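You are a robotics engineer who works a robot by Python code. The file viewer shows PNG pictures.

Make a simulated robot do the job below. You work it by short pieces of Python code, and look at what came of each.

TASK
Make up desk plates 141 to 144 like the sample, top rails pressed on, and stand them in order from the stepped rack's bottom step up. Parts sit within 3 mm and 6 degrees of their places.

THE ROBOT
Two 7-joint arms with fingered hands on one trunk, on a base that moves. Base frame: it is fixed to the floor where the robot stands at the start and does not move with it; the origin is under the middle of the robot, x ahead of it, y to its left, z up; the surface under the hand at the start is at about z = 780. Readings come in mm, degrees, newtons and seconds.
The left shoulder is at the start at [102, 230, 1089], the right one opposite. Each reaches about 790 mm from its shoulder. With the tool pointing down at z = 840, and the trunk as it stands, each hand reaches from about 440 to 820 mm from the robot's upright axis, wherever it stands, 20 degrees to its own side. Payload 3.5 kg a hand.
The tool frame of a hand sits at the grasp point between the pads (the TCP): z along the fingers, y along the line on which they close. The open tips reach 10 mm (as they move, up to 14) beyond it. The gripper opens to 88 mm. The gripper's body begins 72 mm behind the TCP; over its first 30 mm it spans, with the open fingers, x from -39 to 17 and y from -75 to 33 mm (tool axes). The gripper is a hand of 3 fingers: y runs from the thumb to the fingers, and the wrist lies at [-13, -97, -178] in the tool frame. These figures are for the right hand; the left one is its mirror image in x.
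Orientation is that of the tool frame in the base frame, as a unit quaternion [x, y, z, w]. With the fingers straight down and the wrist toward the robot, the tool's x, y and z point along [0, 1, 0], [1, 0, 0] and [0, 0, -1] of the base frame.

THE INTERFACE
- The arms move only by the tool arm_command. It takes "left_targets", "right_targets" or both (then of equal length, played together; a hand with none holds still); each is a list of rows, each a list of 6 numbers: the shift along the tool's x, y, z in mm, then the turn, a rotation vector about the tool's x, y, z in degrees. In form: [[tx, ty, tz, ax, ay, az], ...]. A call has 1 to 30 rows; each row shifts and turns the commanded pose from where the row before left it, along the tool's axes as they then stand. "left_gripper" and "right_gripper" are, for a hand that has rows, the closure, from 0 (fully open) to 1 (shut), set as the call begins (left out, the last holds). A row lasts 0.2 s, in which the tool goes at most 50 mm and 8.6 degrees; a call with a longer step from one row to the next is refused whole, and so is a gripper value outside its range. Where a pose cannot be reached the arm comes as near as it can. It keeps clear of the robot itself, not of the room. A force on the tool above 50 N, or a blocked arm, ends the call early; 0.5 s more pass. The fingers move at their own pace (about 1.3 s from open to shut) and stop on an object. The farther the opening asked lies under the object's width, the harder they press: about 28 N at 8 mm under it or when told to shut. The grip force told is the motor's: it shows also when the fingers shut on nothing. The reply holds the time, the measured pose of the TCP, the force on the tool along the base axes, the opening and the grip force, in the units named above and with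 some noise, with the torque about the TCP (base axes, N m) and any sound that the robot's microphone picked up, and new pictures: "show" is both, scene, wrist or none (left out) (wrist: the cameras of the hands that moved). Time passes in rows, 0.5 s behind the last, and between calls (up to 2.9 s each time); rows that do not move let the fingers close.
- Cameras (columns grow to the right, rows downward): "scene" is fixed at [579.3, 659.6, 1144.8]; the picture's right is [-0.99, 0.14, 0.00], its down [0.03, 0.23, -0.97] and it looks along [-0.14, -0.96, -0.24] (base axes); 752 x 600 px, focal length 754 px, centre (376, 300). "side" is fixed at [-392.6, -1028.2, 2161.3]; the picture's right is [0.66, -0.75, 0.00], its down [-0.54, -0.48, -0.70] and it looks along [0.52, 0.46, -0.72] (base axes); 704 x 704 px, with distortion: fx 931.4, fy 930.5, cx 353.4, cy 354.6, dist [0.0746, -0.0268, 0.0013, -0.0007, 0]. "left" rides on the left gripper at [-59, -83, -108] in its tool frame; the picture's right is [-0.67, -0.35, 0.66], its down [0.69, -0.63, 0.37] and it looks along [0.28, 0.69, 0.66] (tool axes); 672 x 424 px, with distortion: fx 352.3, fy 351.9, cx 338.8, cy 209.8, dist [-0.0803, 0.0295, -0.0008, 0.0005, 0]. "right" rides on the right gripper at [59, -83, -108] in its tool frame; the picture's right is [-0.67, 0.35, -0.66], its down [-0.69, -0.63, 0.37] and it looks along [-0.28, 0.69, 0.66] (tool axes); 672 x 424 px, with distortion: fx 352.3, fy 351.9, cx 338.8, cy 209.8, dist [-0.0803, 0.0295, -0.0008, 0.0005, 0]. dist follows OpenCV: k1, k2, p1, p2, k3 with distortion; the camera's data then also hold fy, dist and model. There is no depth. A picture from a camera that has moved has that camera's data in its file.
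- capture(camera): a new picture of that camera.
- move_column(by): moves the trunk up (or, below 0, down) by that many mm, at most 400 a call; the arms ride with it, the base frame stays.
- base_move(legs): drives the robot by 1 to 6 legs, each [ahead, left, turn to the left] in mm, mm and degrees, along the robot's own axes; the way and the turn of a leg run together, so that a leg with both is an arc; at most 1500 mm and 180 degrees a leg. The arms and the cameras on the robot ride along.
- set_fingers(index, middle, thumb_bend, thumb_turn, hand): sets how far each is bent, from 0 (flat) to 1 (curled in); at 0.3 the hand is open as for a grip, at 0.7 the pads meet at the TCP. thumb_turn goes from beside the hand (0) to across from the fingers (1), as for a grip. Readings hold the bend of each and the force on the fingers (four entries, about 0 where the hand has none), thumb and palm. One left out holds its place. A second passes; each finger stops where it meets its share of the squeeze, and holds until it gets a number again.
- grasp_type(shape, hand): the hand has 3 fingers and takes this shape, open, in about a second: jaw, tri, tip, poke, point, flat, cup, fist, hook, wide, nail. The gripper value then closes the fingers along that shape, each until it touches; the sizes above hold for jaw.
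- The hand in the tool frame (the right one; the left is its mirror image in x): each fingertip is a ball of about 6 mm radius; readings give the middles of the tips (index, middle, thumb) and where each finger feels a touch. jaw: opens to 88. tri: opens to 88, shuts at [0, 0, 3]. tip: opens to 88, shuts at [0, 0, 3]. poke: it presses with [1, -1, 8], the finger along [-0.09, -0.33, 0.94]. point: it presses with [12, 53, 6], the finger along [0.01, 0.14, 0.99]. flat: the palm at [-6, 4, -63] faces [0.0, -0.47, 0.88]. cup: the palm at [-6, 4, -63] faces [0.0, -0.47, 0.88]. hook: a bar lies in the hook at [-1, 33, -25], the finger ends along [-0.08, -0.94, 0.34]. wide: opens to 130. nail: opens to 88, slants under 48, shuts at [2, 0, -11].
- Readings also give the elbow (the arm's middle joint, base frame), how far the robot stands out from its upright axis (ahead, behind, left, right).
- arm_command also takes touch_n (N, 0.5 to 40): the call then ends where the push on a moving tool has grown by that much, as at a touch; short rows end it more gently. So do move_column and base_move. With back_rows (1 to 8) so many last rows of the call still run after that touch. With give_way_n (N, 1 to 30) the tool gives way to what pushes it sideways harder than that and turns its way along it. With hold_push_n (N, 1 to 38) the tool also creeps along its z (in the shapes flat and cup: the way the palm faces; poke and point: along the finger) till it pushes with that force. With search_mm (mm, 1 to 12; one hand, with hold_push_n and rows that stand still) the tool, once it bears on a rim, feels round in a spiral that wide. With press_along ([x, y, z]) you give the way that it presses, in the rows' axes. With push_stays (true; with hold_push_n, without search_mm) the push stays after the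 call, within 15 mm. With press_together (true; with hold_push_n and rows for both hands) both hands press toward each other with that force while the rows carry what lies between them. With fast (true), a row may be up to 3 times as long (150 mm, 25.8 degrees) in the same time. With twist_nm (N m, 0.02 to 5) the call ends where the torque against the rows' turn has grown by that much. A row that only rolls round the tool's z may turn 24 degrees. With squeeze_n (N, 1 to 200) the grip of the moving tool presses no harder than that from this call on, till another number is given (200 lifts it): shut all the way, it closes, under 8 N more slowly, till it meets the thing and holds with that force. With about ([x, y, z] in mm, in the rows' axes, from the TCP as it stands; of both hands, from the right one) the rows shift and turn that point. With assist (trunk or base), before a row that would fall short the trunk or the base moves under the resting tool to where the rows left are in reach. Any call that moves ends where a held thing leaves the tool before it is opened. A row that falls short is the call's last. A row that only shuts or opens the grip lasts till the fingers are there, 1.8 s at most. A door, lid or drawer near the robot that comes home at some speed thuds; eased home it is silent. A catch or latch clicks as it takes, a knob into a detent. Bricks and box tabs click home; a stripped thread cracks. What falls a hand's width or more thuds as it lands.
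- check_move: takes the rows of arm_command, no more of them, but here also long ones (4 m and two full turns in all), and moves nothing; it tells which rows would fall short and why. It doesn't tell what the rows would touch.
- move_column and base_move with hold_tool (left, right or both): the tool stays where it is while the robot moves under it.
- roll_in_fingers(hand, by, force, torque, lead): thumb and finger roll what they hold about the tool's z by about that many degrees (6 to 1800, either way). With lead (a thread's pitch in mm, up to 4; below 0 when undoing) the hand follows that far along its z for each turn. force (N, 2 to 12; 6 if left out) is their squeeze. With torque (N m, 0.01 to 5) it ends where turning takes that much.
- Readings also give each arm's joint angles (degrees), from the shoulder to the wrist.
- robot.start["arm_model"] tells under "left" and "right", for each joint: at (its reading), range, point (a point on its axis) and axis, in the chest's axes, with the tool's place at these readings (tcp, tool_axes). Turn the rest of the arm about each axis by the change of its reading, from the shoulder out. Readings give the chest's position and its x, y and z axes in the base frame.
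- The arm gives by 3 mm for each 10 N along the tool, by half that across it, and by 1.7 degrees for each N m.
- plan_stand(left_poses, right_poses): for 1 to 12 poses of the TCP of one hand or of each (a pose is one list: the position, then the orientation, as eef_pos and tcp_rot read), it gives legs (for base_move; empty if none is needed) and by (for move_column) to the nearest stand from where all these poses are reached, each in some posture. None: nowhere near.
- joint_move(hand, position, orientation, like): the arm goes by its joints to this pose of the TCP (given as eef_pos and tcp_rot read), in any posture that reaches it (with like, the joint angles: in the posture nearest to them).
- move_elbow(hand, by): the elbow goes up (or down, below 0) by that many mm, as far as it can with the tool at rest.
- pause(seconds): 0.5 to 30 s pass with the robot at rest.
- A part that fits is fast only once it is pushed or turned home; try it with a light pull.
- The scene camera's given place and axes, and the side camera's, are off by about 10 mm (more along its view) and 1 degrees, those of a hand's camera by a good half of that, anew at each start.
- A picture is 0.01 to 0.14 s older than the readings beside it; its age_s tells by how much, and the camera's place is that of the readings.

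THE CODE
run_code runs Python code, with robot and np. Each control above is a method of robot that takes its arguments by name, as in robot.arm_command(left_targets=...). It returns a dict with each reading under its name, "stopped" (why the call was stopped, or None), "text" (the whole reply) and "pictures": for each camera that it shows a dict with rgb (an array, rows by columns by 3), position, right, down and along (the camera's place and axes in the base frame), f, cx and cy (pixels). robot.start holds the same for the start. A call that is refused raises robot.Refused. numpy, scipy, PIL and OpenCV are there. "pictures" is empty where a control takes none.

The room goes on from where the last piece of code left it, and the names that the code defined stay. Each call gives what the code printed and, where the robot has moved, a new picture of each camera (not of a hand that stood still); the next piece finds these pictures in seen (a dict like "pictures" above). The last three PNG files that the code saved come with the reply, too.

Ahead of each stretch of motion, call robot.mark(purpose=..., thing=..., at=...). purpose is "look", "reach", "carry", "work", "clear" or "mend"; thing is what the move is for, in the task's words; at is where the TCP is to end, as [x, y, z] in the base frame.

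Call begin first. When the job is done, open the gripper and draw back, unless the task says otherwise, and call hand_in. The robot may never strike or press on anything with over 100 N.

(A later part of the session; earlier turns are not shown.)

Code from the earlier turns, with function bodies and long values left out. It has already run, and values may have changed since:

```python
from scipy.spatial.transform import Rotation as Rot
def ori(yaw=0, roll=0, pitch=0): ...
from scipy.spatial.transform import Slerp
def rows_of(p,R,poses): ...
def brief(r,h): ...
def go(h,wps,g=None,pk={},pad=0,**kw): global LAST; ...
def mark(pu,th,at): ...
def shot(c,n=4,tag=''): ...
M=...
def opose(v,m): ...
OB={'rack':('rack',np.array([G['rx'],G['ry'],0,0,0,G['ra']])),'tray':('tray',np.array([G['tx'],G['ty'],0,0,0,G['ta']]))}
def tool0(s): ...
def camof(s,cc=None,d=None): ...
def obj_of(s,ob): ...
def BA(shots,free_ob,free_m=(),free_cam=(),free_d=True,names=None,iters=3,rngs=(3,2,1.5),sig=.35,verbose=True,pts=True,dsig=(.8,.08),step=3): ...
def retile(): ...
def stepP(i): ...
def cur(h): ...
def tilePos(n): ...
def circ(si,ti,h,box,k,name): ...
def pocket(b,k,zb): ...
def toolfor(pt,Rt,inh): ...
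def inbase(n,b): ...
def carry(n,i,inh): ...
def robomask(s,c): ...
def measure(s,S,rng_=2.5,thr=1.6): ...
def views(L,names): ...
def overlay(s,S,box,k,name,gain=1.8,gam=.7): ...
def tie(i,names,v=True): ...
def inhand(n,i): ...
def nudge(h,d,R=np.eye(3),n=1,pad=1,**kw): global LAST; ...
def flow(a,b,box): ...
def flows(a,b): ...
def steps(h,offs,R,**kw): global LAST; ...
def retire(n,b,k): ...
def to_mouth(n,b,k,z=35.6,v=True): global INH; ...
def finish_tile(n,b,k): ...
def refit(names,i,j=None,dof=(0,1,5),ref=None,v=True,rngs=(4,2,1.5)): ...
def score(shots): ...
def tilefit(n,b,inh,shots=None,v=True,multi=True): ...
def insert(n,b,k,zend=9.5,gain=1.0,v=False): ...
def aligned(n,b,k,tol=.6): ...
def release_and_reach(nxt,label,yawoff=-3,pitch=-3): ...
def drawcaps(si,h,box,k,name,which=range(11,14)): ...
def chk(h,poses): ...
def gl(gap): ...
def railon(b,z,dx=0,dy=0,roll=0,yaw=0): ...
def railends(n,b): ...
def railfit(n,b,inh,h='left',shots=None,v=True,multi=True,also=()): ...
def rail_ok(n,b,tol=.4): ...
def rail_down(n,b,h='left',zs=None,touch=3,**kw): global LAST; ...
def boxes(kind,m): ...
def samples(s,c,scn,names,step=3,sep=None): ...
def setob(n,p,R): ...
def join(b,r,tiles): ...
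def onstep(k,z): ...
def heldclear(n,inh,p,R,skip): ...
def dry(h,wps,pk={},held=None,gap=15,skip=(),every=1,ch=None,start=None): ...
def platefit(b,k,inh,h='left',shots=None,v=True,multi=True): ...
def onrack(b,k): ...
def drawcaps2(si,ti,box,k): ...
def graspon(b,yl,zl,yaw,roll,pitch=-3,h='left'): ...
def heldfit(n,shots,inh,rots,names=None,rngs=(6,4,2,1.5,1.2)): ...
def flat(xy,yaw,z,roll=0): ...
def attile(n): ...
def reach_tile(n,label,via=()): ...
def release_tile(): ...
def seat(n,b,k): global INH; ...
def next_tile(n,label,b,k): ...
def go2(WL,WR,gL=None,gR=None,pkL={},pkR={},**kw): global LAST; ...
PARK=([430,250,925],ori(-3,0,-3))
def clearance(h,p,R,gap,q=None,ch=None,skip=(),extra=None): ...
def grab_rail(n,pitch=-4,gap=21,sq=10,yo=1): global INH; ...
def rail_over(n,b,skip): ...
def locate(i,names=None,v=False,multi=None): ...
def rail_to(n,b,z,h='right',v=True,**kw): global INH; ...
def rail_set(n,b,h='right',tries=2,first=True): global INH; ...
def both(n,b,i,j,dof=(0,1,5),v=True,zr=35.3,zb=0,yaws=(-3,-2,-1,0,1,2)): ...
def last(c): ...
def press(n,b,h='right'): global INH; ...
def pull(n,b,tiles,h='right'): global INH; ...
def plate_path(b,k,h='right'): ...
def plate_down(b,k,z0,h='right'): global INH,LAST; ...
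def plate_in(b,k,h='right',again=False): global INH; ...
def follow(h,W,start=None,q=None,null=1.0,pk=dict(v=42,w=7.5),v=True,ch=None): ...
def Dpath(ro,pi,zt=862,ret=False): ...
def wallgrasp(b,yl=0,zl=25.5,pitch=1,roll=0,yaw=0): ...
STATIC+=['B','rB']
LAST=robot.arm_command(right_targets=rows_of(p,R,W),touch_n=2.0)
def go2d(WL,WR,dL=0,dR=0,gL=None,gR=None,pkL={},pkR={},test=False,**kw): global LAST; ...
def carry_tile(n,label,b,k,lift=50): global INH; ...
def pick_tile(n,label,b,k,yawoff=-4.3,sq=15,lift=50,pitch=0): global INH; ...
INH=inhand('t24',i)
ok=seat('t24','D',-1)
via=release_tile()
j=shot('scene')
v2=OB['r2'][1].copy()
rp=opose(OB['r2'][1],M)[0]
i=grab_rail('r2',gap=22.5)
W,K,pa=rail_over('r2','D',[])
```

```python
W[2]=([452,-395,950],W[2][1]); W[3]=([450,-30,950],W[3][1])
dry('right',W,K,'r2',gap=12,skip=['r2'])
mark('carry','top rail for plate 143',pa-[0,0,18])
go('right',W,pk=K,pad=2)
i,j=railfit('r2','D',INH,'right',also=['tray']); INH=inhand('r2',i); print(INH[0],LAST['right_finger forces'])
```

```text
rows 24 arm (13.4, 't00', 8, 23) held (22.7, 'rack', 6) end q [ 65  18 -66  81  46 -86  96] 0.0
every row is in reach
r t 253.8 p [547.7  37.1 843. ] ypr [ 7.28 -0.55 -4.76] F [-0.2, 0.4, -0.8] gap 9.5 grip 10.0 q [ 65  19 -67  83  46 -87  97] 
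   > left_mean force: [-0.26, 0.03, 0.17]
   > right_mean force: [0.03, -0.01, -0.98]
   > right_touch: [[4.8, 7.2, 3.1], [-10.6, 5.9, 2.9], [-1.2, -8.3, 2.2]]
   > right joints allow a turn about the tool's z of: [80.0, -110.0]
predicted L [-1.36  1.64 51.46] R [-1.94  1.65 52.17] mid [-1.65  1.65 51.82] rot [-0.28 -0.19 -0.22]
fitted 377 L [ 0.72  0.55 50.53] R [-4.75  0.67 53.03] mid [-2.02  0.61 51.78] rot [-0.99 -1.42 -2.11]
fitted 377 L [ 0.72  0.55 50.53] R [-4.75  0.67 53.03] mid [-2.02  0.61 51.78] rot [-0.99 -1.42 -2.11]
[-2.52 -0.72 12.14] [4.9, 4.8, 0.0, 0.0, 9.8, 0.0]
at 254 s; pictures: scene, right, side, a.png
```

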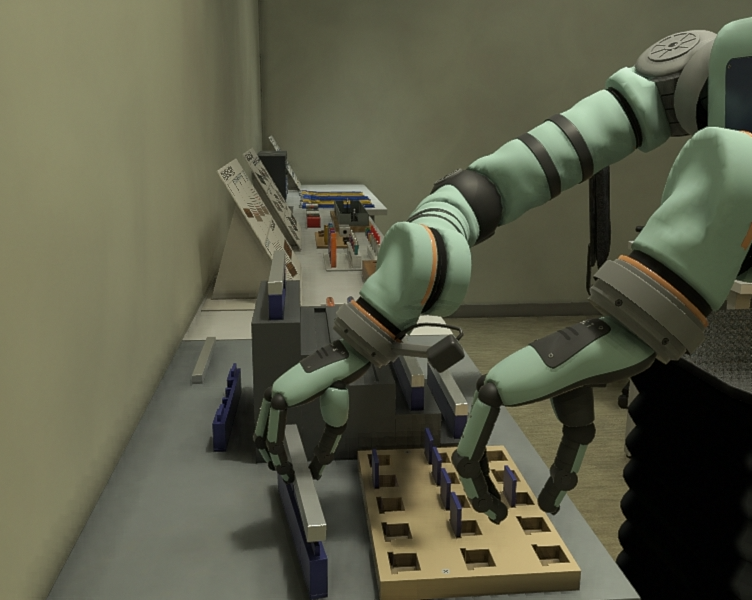

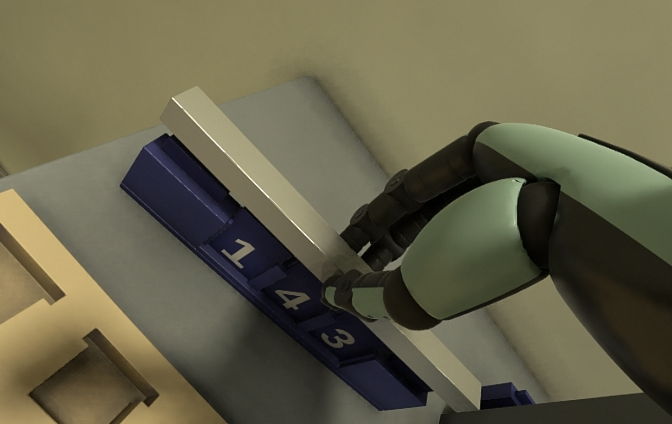

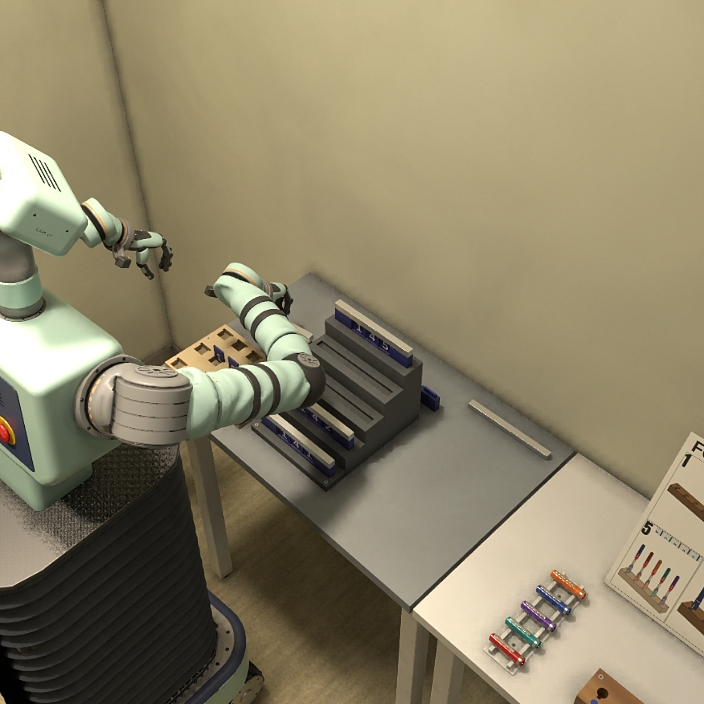

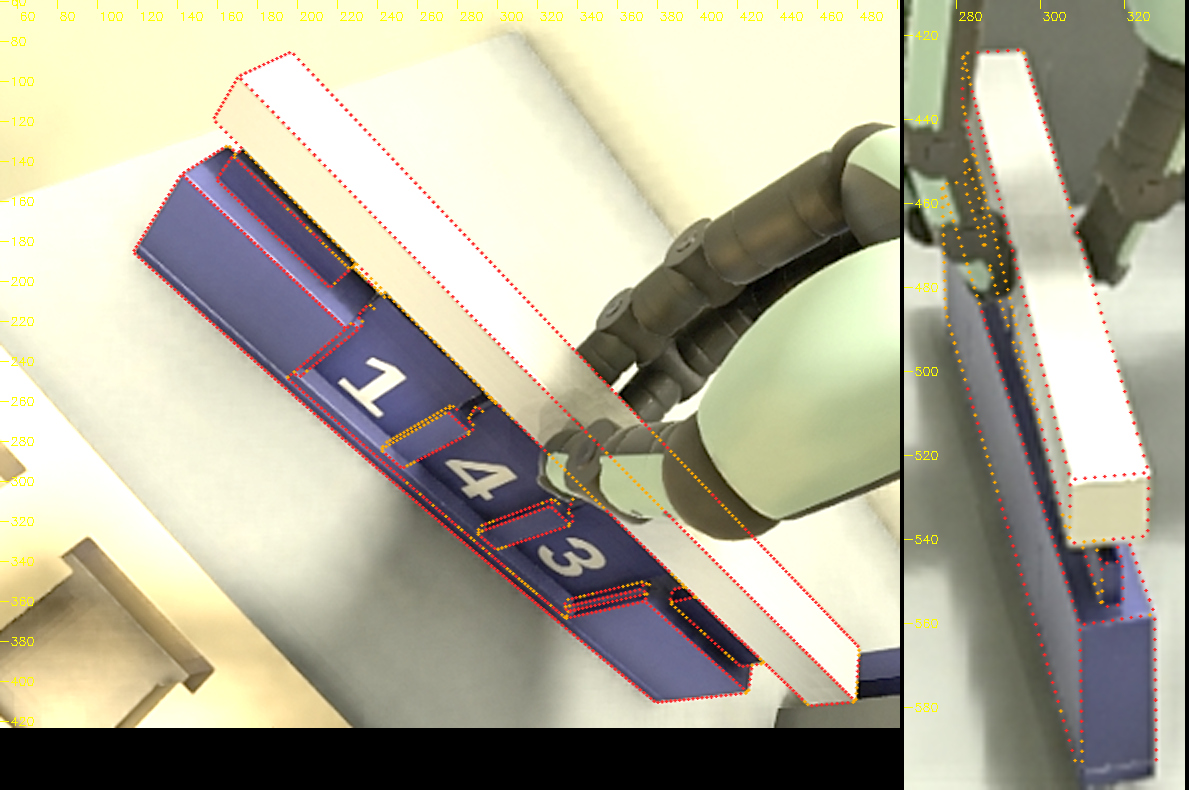

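```python
refit(['D'],i,j); i,j=railfit('r2','D',INH,'right',shots=(i,j),v=False,also=['tray']); INH=inhand('r2',i)
rail_to('r2','D',45.2,v=False)
d,a=inbase('r2','D'); print(d,a)
ok=rail_set('r2','D',first=not(abs(d[0])+1.5*abs(a[2])<1.0 and abs(d[1])<0.8 and abs(a[0])<.5)); print(ok)
```

```text
D [550.35  36.     0.     0.     0.     6.09]
predicted L [ 0.34  0.61 50.91] R [-5.    0.73 53.13] mid [-2.33  0.67 52.02] rot [-0.89 -1.6  -2.06]
fitted 380 L [ 0.79  0.75 50.52] R [-4.92  0.88 53.06] mid [-2.06  0.82 51.79] rot [-1.02 -1.74 -2.2 ]
fitted 380 L [ 0.79  0.75 50.52] R [-4.92  0.88 53.06] mid [-2.06  0.82 51.79] rot [-1.02 -1.74 -2.2 ]
r t 254.9 p [549.5  36.3 837.2] ypr [ 9.52  0.98 -2.93] F [0.0, 0.3, -1.5] gap 9.5 grip 10.5 q [ 65  19 -66  81  48 -82  92] 
   > right_touch: [[5.5, 6.3, 3.1], [-10.1, 6.4, 4.0], [-1.1, -8.0, 3.4]]
   > right joints allow a turn about the tool's z of: [80.0, -100.0]
predicted L [ 0.24  0.2  45.65] R [ 0.33  0.2  45.06] mid [ 0.28  0.2  45.35] rot [0.23 0.24 0.03]
fitted 442 L [ 0.41  0.23 45.53] R [ 0.39  0.23 45.04] mid [ 0.4   0.23 45.28] rot [ 0.19 -0.01 -0.01]
fitted 442 L [ 0.41  0.23 45.53] R [ 0.39  0.23 45.04] mid [ 0.4   0.23 45.28] rot [ 0.19 -0.01 -0.01]
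[ 0.4   0.23 45.28] [ 0.19 -0.01 -0.01]
r t 258.4 p [549.5  37.  826.6] ypr [ 9.34  0.32 -3.03] F [-0.6, -0.3, 0.1] gap 8.0 grip 9.8 q [ 64  18 -67  80  46 -81  92] STOP:stopped in row 15 (right hand): the force on the tool changed by as much as was asked; the commanded pose now lies on the row's line, as far along as the tool got
   > right_touch: [[5.4, 6.8, 2.8], [-10.4, 5.8, 2.7], [-2.6, -7.8, 2.7]]
   > right joints allow a turn about the tool's z of: [70.0, -100.0]
   > stopped in row 15 (right hand): the force on the tool changed by as much as was asked; the commanded pose now lies on the row's line, as far along as the tool got
predicted L [ 0.39 -0.25 35.29] R [-0.19 -0.25 35.8 ] mid [ 0.1  -0.25 35.55] rot [-0.2   0.16 -0.22]
fitted 378 L [-0.06 -0.4  35.29] R [ 0.87 -0.4  34.99] mid [ 0.41 -0.4  35.14] rot [0.11 0.46 0.36]
fitted 378 L [-0.06 -0.4  35.29] R [ 0.87 -0.4  34.99] mid [ 0.41 -0.4  35.14] rot [0.11 0.46 0.36]
True
at 258 s; pictures: scene, right, side, a.png
```

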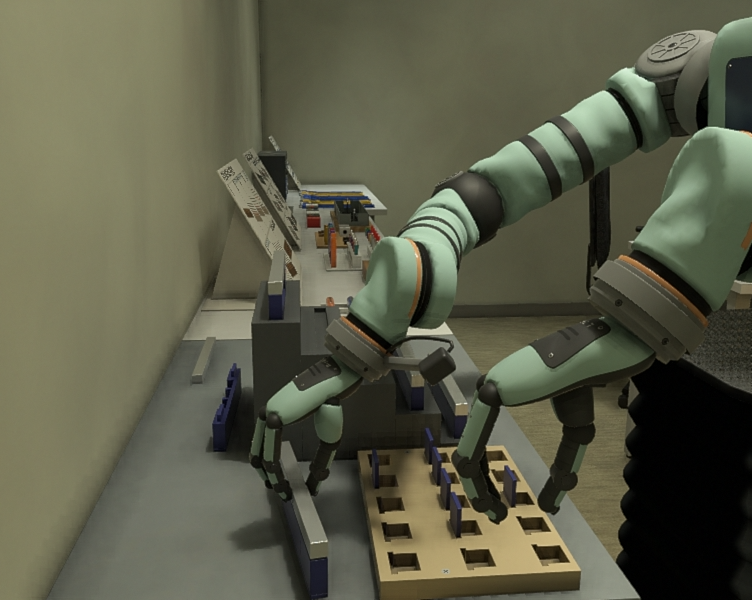

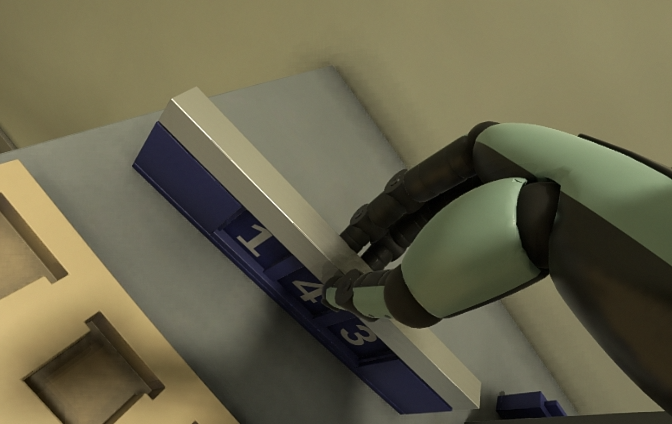

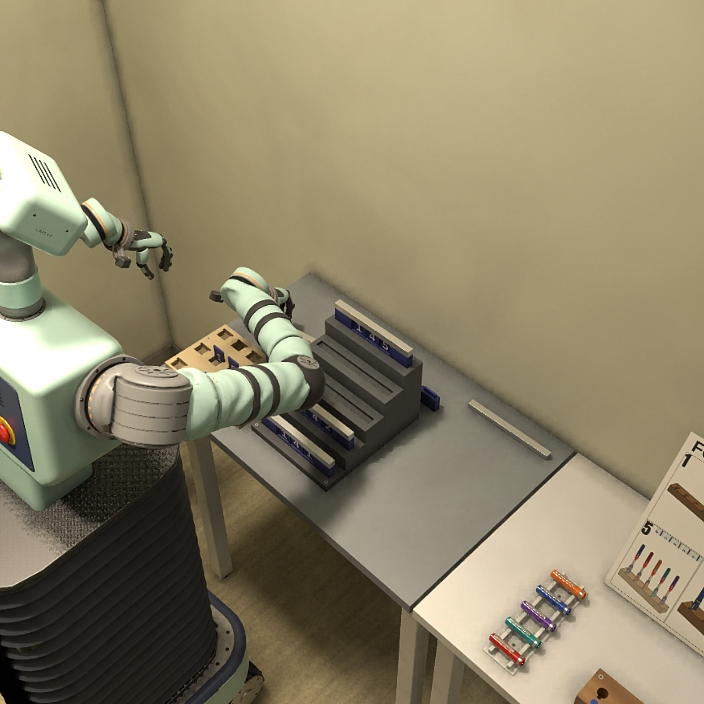

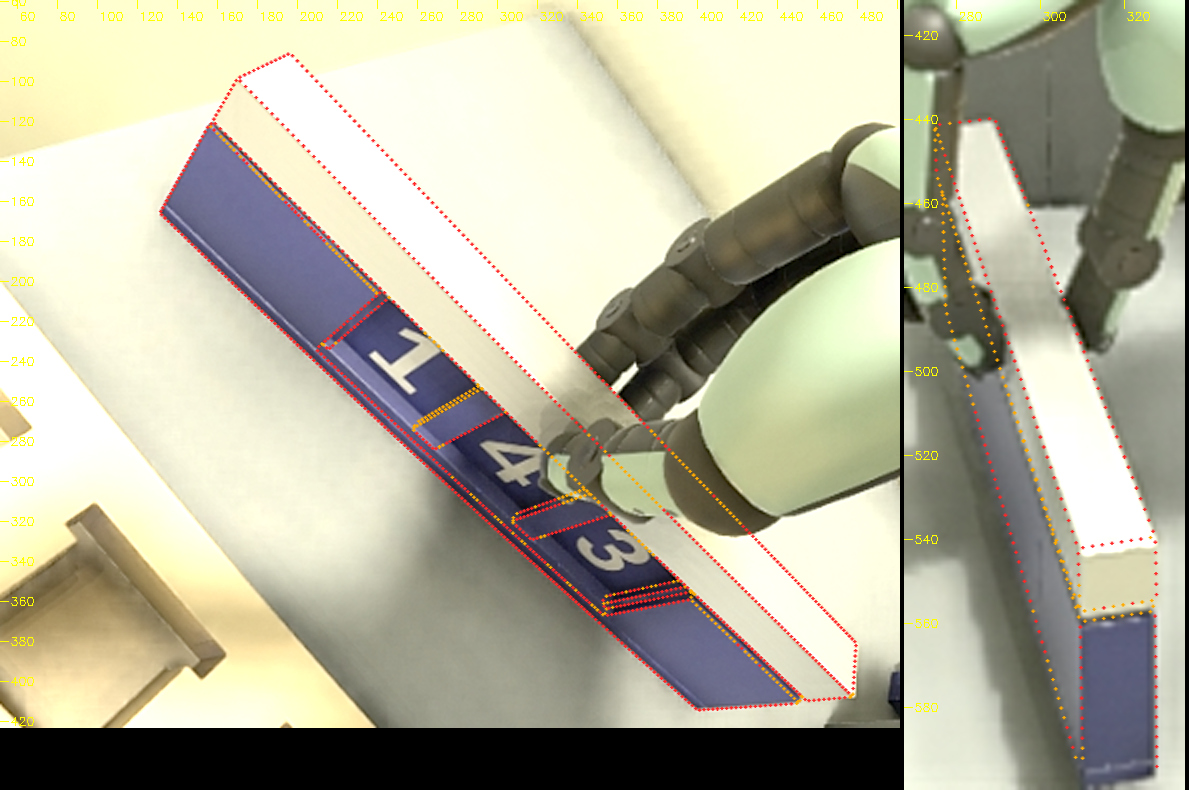

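```python
both('r2','D',last('right'),last('scene'),dof=(0,1,4,5),v=False); INH=inhand('r2',last('right'))
snap=press('r2','D'); print(snap)
```

```text
[610, 609, 609, 608, 608, 412] D [550.75  36.24   0.     0.    -0.11   6.32] L [-0.34 -0.41 35.6 ] R [ 0.19 -0.4  35.67] mid [-0.08 -0.41 35.63] rot [-0.03  0.35  0.21]
r t 261.1 p [550.2  37.3 825. ] ypr [ 9.43  0.47 -3.21] F [-0.8, -0.8, 11.4] gap 9.3 grip 10.2 q [ 64  18 -67  79  46 -80  92] 
   > left_mean force: [0.15, 0.01, -0.16]
   > right_mean force: [0.01, -1.51, 10.64]
   > right_touch: [[5.6, 7.4, 2.9], [-9.2, 5.9, 2.3], [-1.6, -8.1, 2.8]]
   > right joints allow a turn about the tool's z of: [70.0, -100.0]
   > heard: snap
[551, 551, 551] D [550.67  36.3    0.     0.     0.13   6.36] L [-0.55 -0.09 34.48] R [ 0.26 -0.09 34.53] mid [-0.14 -0.09 34.51] rot [-0.02  0.58  0.32]
True
at 261 s; pictures: scene, side, a.png
```

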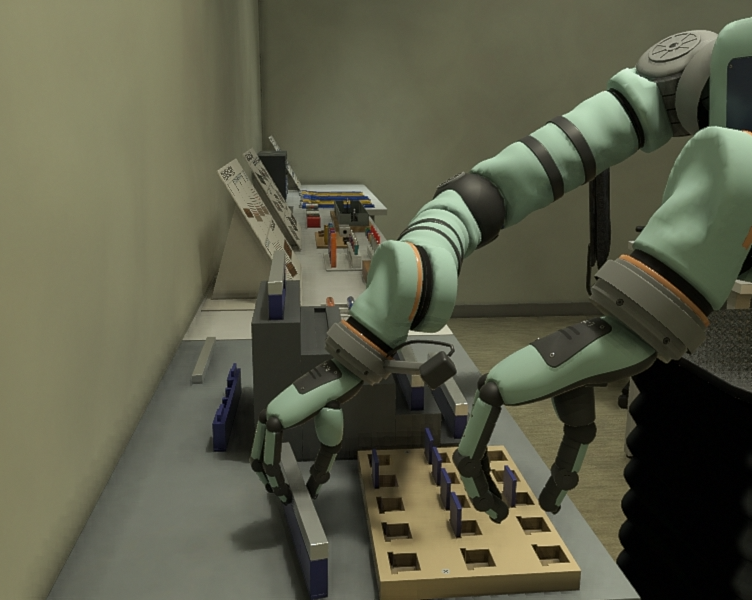

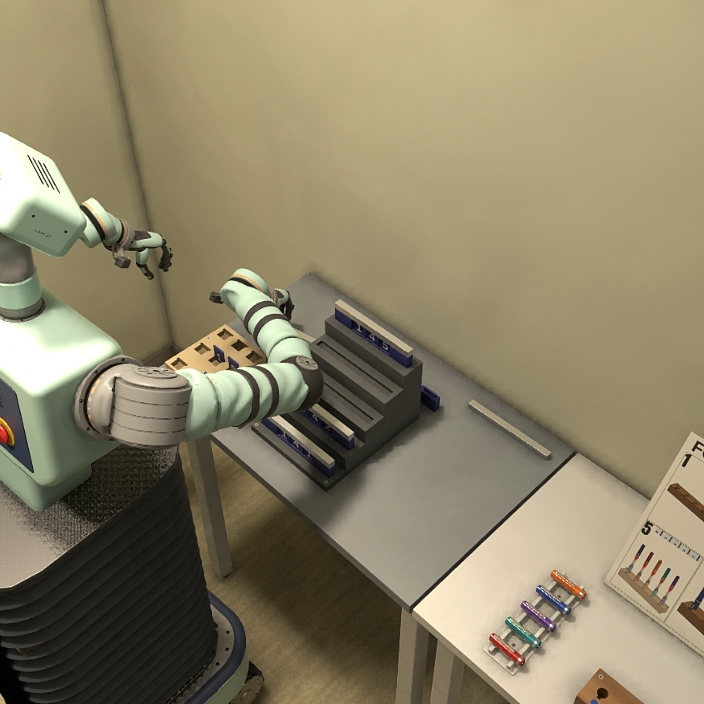

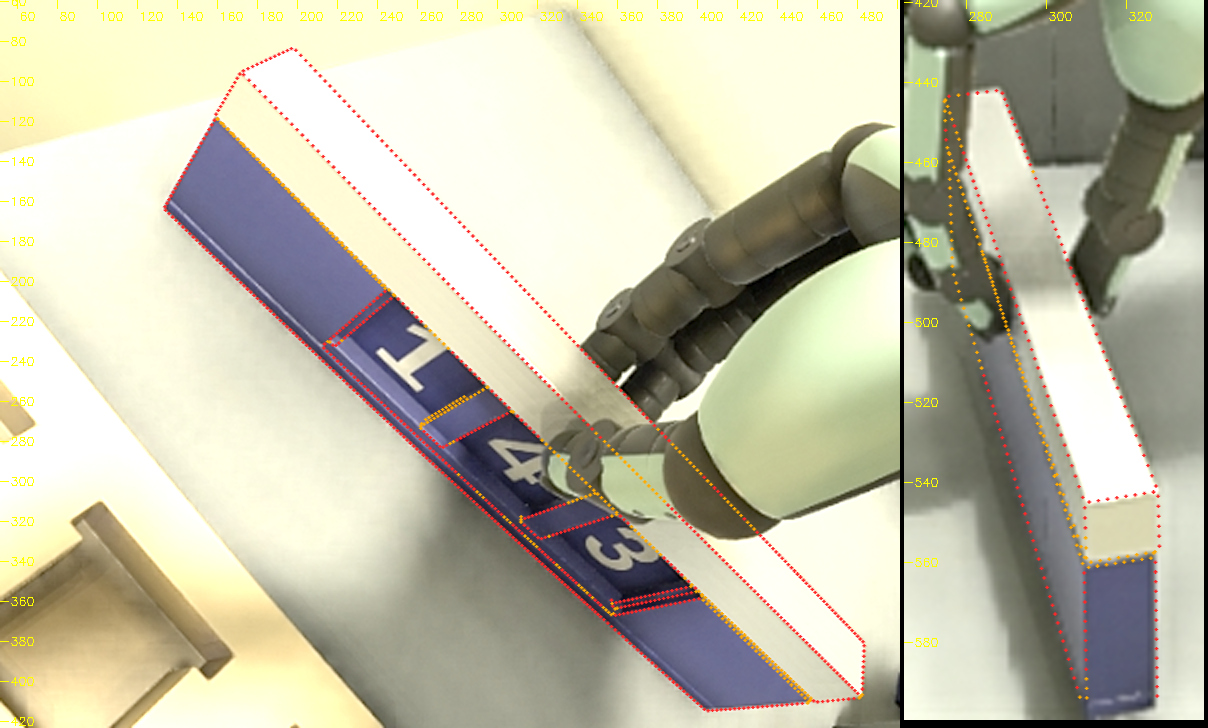

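```python
ok=pull('r2','D',['t01','t00','t24']); print(ok,INH[0])
if ok: W,K,pa=plate_path('D',2); print(clearance('right',*toolfor(*onstep(2,-6),INH),9,skip=['D','rD']),clearance('right',*toolfor(*onstep(2,-6),INH),19.5,skip=['D','rD']))
```

```text
r t 263.2 p [551.   37.1 831.4] ypr [ 9.34  0.41 -2.96] F [-0.2, 0.2, -1.6] gap 9.0 grip 9.8 q [ 64  19 -66  80  47 -82  92] 
   > left_mean force: [0.16, 0.54, 0.18]
   > right_mean force: [0.05, 0.0, -1.46]
   > right_touch: [[4.9, 7.1, 2.9], [-9.0, 6.0, 3.2], [-1.0, -8.5, 4.0]]
   > right joints allow a turn about the tool's z of: [70.0, -100.0]
[540, 540, 534, 511, 510] D [551.52  37.05   5.62   0.99  -0.23   7.34] L [-0.54 -0.06 34.39] R [ 0.11 -0.05 34.84] mid [-0.21 -0.05 34.61] rot [-0.18  0.8   0.25]
True [-1.95 -1.89 46.58]
rows 18 arm (18.6, 'rack', 0, 17) held (18.4, 'rack', 15) end q [  40   60  -40  128   63 -101   97] 0.0
every row is in reach
([(-0.2, 'rack', 0), (38.1, 'rB', 8), (48.7, 'B', 8)], array([ 47,  65, -54, 127,  59, -91, 101]), 0.1) ([(-0.6, 'rack', 0), (34.5, 'rB', 8), (45.6, 'B', 8)], array([ 47,  65, -54, 127,  59, -91, 101]), 0.1)
at 263 s; pictures: scene, right, side, a.png
```

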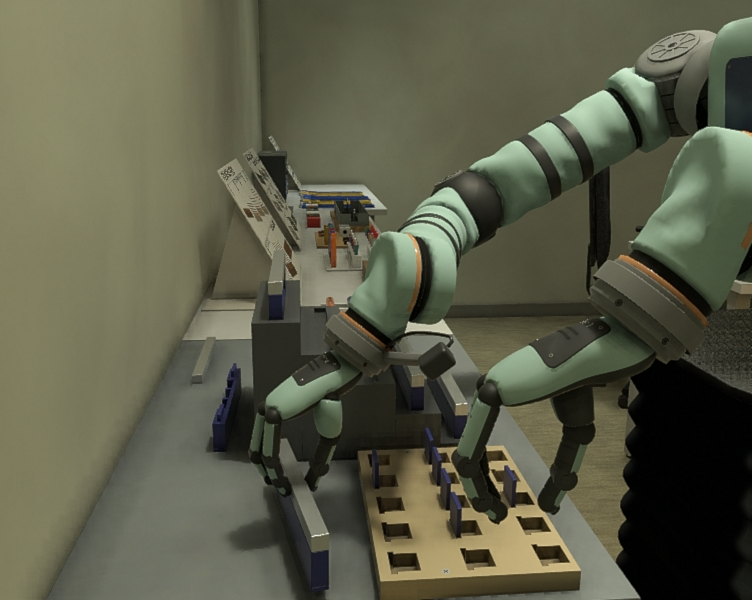

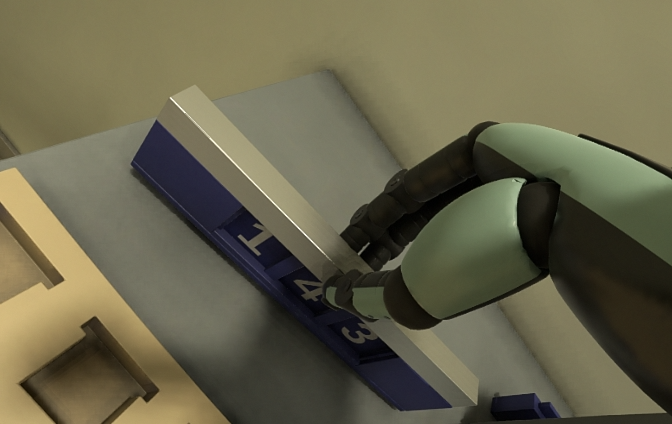

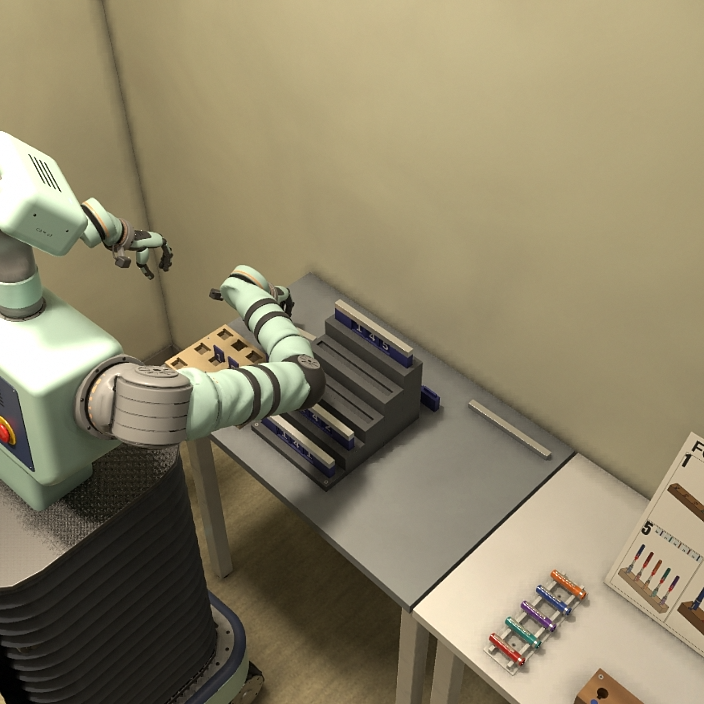

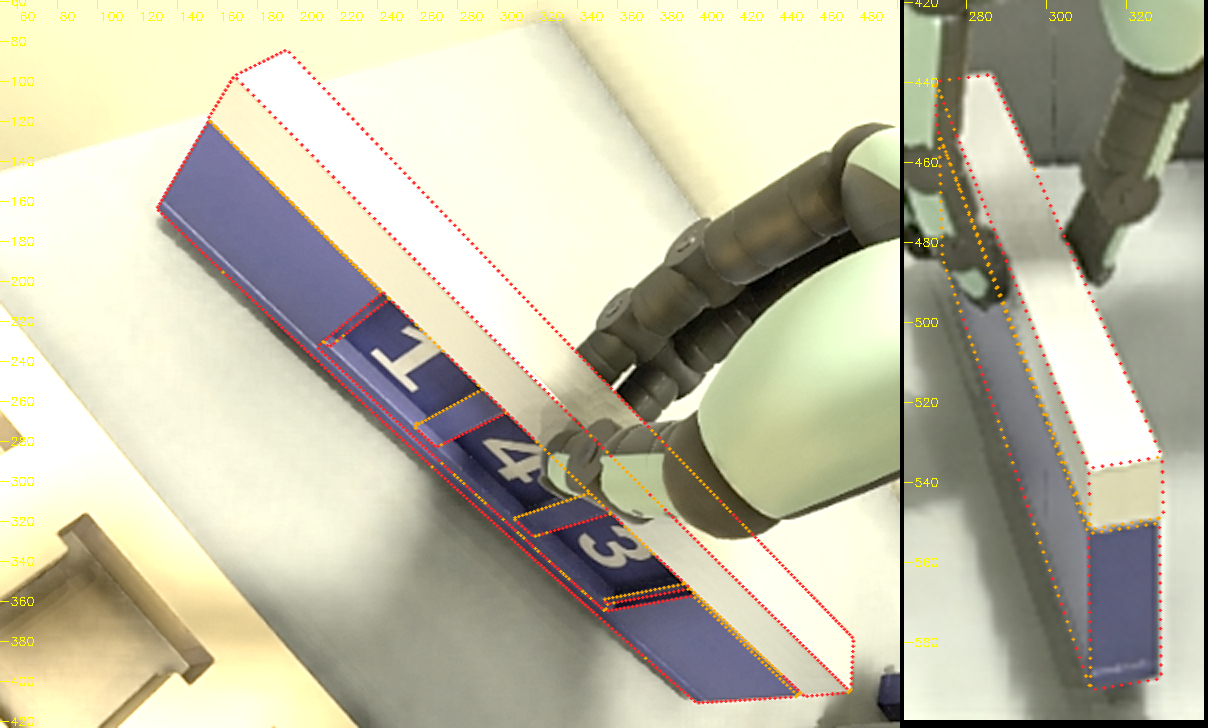

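```python
mark('carry','desk plate 143',pa-[0,0,20])
go('right',W,pk=K,pad=2)
i,j=platefit('D',2,INH,'right'); INH=inhand('D',i); print(INH[0],LAST['right_finger forces'])
```

```text
r t 268.1 p [ 457.5 -212.5  924.3] ypr [-1.14 -0.38 -3.  ] F [-0.2, 0.5, -1.6] gap 8.4 grip 10.0 q [ 42  62 -43 130  63 -99  99] 
   > left_mean force: [-0.08, 0.03, 0.16]
   > right_mean force: [0.09, -0.01, -1.32]
   > right_touch: [[4.5, 6.6, 2.2], [-9.0, 6.5, 3.2], [-0.8, -7.6, 1.8]]
   > right joints allow a turn about the tool's z of: [40.0, -310.0]
predicted L [-0.26 -2.95 13.55] R [ 0.03 -2.95 13.2 ] rot [ 0.11 -0.64  0.09]
fitted 492 L [ 3.47 -3.58 10.88] R [-4.57 -3.36 15.06] rot [-1.27  0.05 -2.45]
fitted 492 L [ 3.47 -3.58 10.88] R [-4.57 -3.36 15.06] rot [-1.27  0.05 -2.45]
[-2.45 -2.37 46.96] [4.8, 4.4, 0.0, 0.1, 9.3, 0.0]
at 268 s; pictures: scene, right, side, a.png
```

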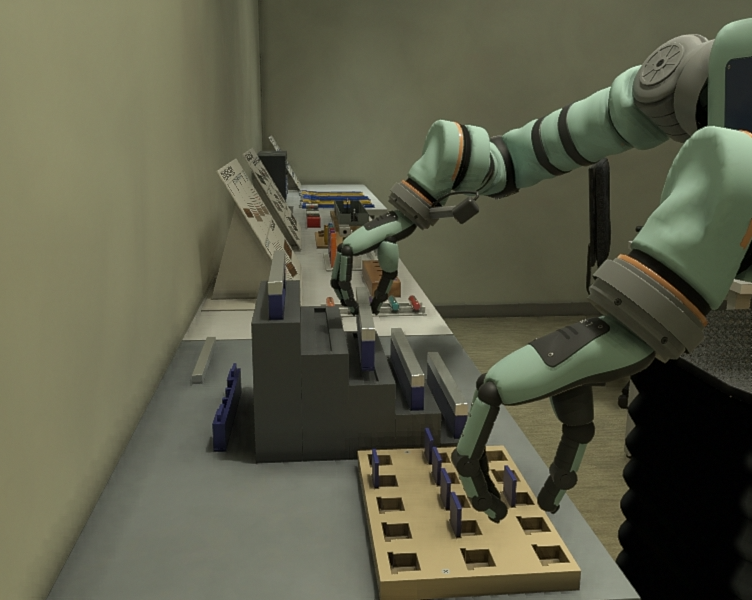

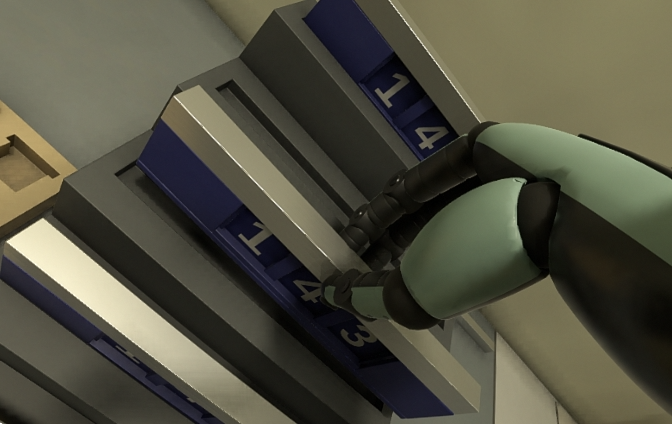

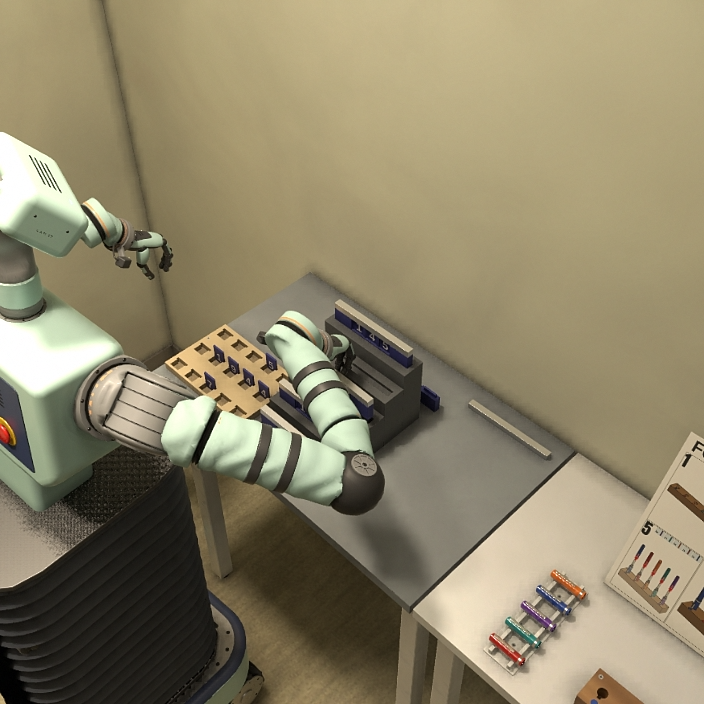

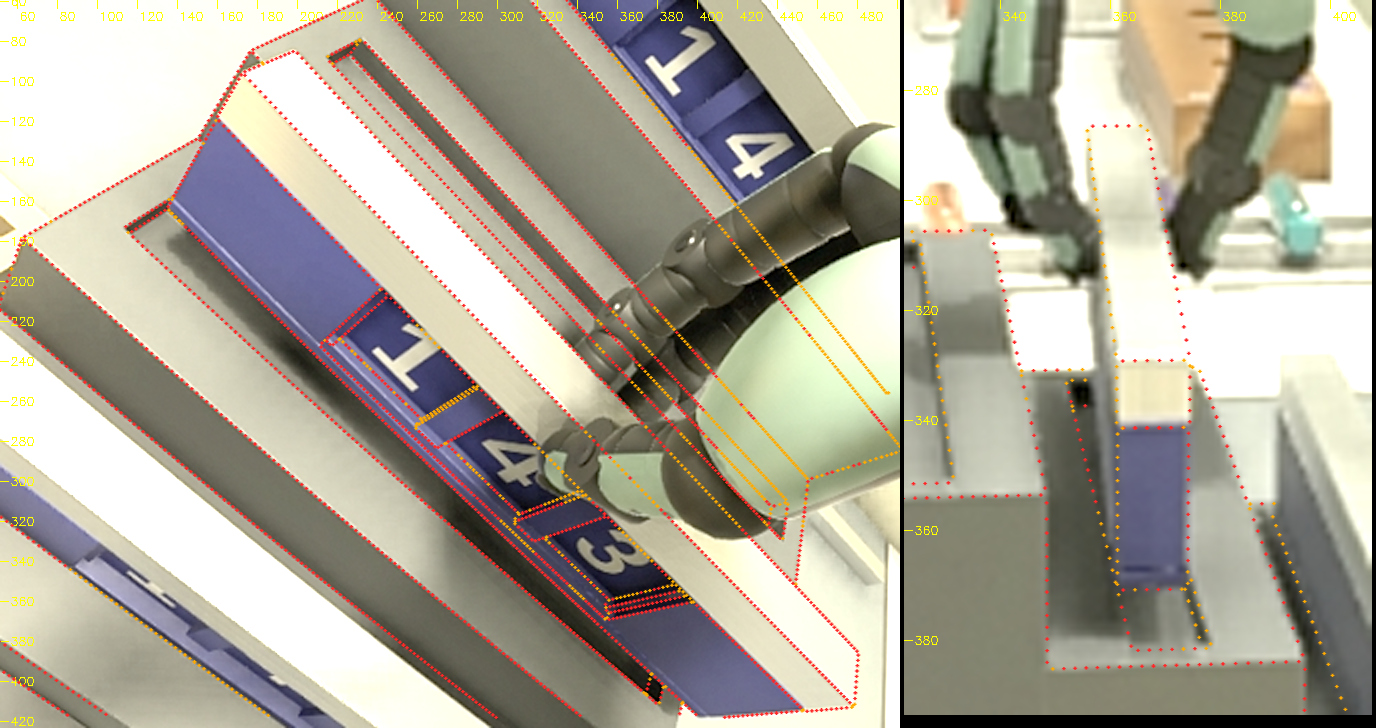

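```python
def plate_in(b,k,h='right',again=False,tries=3):
    global INH
    p,R=cur(h)
    W=[(p+[0,0,2.2],R),toolfor(*onstep(k,3.0),INH)] if again else [toolfor(*onstep(k,7),INH),toolfor(*onstep(k,3.2),INH)]
    for t in range(tries):
        go(h,W,pk=dict(v=4,w=1.5,vend=2,rad=.5))
        i,j=platefit(b,k,INH,h,v=False,multi=True); INH=inhand(b,i)
        p,R=onstep(k,0); pt,Rt=opose(OB[b][1],M); d=(pt-p)@R; a=Rot.from_matrix(R.T@Rt).as_rotvec(degrees=True)
        if abs(d[0])+1.64*abs(a[2])<1.6 and abs(d[1])<1.1 and abs(a[0])<.7: break
        if t==tries-1: print('not aligned'); return False
        W=[toolfor(*onstep(k,2.6),INH)]
    plate_down(b,k,d[2],h)
    p,R=onstep(k,0); pt,Rt=opose(OB[b][1],M); return max(((pt+Rt@[0,s*94,0]-p)@R)[2] for s in (1,-1))<-4.5
ok=plate_in('D',2); print(ok)
```

```text
r t 269.1 p [ 456.9 -210.2  914.5] ypr [ 1.24  0.78 -2.93] F [0.3, -0.2, -0.4] gap 8.4 grip 9.7 q [ 40  62 -43 129  61 -94  94] 
   > right_touch: [[5.4, 7.3, 3.3], [-8.0, 6.7, 3.2], [-0.8, -8.3, 3.7]]
   > right joints allow a turn about the tool's z of: [40.0, -300.0]
predicted L [-0.    0.72  2.9 ] R [-0.43  0.72  2.95] rot [-0.02  0.32 -0.13]
fitted 500 L [0.01 0.55 2.67] R [-0.38  0.55  3.18] rot [-0.16  0.29 -0.12]
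fitted 500 L [0.02 0.55 2.67] R [-0.37  0.55  3.18] rot [-0.16  0.29 -0.12]
r t 270.6 p [ 456.9 -209.9  913. ] ypr [ 1.16  0.86 -3.01] F [0.3, -0.5, 0.2] gap 8.1 grip 10.1 q [ 40  62 -43 128  60 -94  94] STOP:stopped in row 5 (right hand): the force on the tool changed by as much as was asked; the commanded pose now lies on the row's line, as far along as the tool got
   > right_touch: [[5.5, 6.1, 2.4], [-9.7, 5.6, 3.6], [-1.9, -7.3, 2.8]]
   > right joints allow a turn about the tool's z of: [40.0, -300.0]
   > stopped in row 5 (right hand): the force on the tool changed by as much as was asked; the commanded pose now lies on the row's line, as far along as the tool got
predicted L [ 0.1  -0.17  0.57] R [-0.28 -0.17  1.08] rot [-0.15  0.33 -0.12]
fitted 497 L [-3.86 -0.88  0.56] R [ 3.28 -0.74  1.25] rot [-0.21  0.21  2.18]
fitted 497 L [-3.86 -0.88  0.56] R [ 3.28 -0.74  1.25] rot [-0.21  0.21  2.18]
False
at 271 s; pictures: scene, right, side, a.png
```

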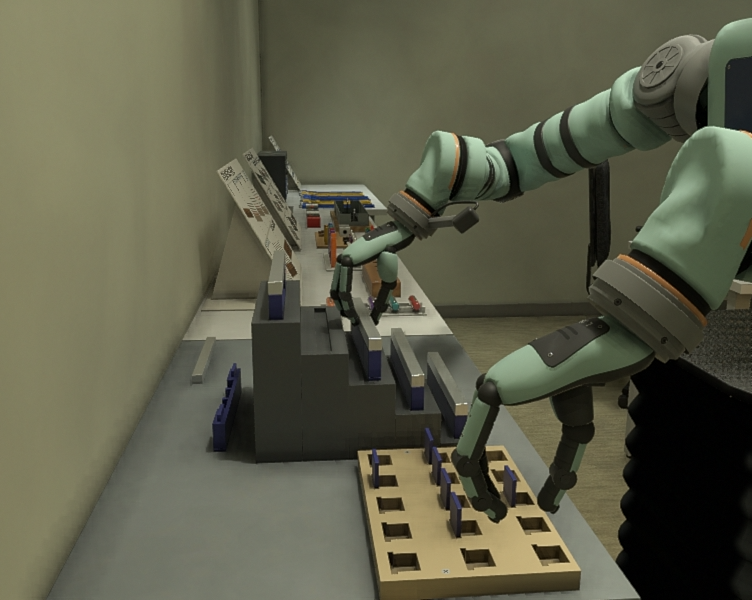

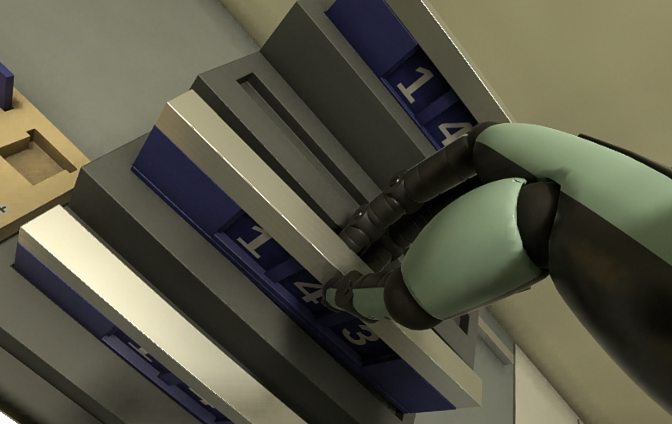

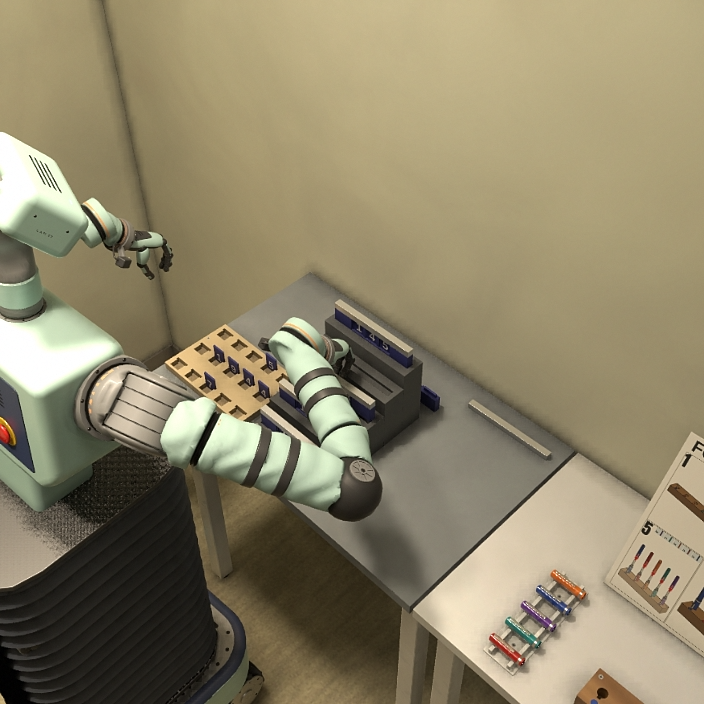

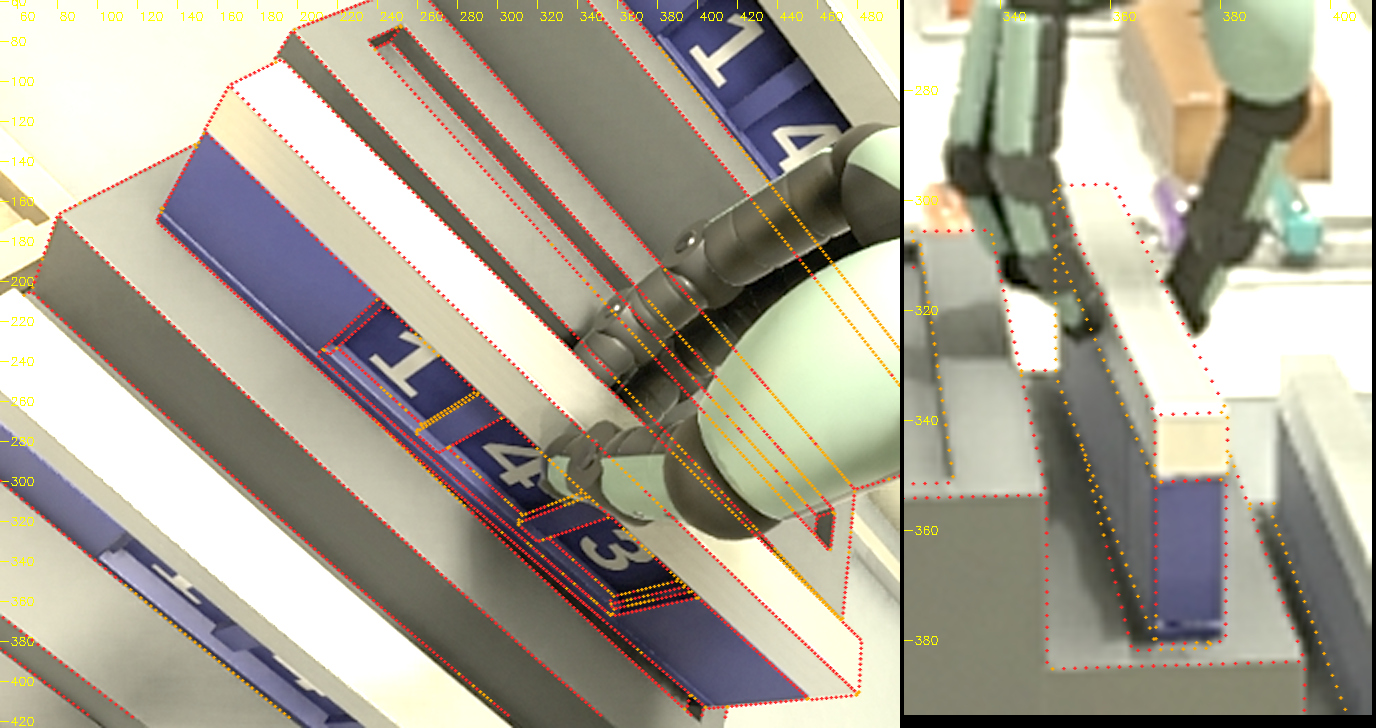

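```python
mark('mend','desk plate 143',toolfor(*onstep(2,-6),INH)[0])
p,R=cur('right'); p1,R1=toolfor(*onstep(2,2.0),INH)
Rm=Slerp([0,1],Rot.from_matrix([R,R1]))(.6).as_matrix()
W=[(p+(p1-p)*.6+[0,0,.5],Rm),(p1,R1)]+[toolfor(*onstep(2,z),INH) for z in (1.3,.3,-.8,-2,-3.2,-4.3,-5.3,-6.2,-7,-7.8)]
LAST=robot.arm_command(right_targets=rows_of(p,R,W),touch_n=3.2); brief(LAST,'right')
i,j=platefit('D',2,INH,'right'); INH=inhand('D',i)
```

```text
r t 272.4 p [ 458.4 -209.8  909.7] ypr [-0.53  1.31 -3.4 ] F [-0.3, -0.2, -1.1] gap 8.9 grip 9.2 q [ 39  61 -43 129  59 -95  97] STOP:stopped in row 7 (right hand): the force on the tool changed by as much as was asked; the commanded pose now lies on the row's line, as far along as the tool got
   > right_touch: [[5.2, 6.1, 3.3], [-9.5, 4.8, 2.9], [-0.8, -7.8, 3.3]]
   > right joints allow a turn about the tool's z of: [40.0, -300.0]
   > stopped in row 7 (right hand): the force on the tool changed by as much as was asked; the commanded pose now lies on the row's line, as far along as the tool got
predicted L [-0.72 -0.15 -0.56] R [ 0.25 -0.15 -1.15] rot [ 0.18 -0.22  0.3 ]
fitted 357 L [-0.46  0.37 -0.51] R [ 0.23  0.37 -1.32] rot [ 0.25 -0.73  0.21]
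fitted 357 L [-0.46  0.37 -0.51] R [ 0.23  0.37 -1.32] rot [ 0.25 -0.73  0.21]
at 272 s; pictures: scene, side, a.png
```

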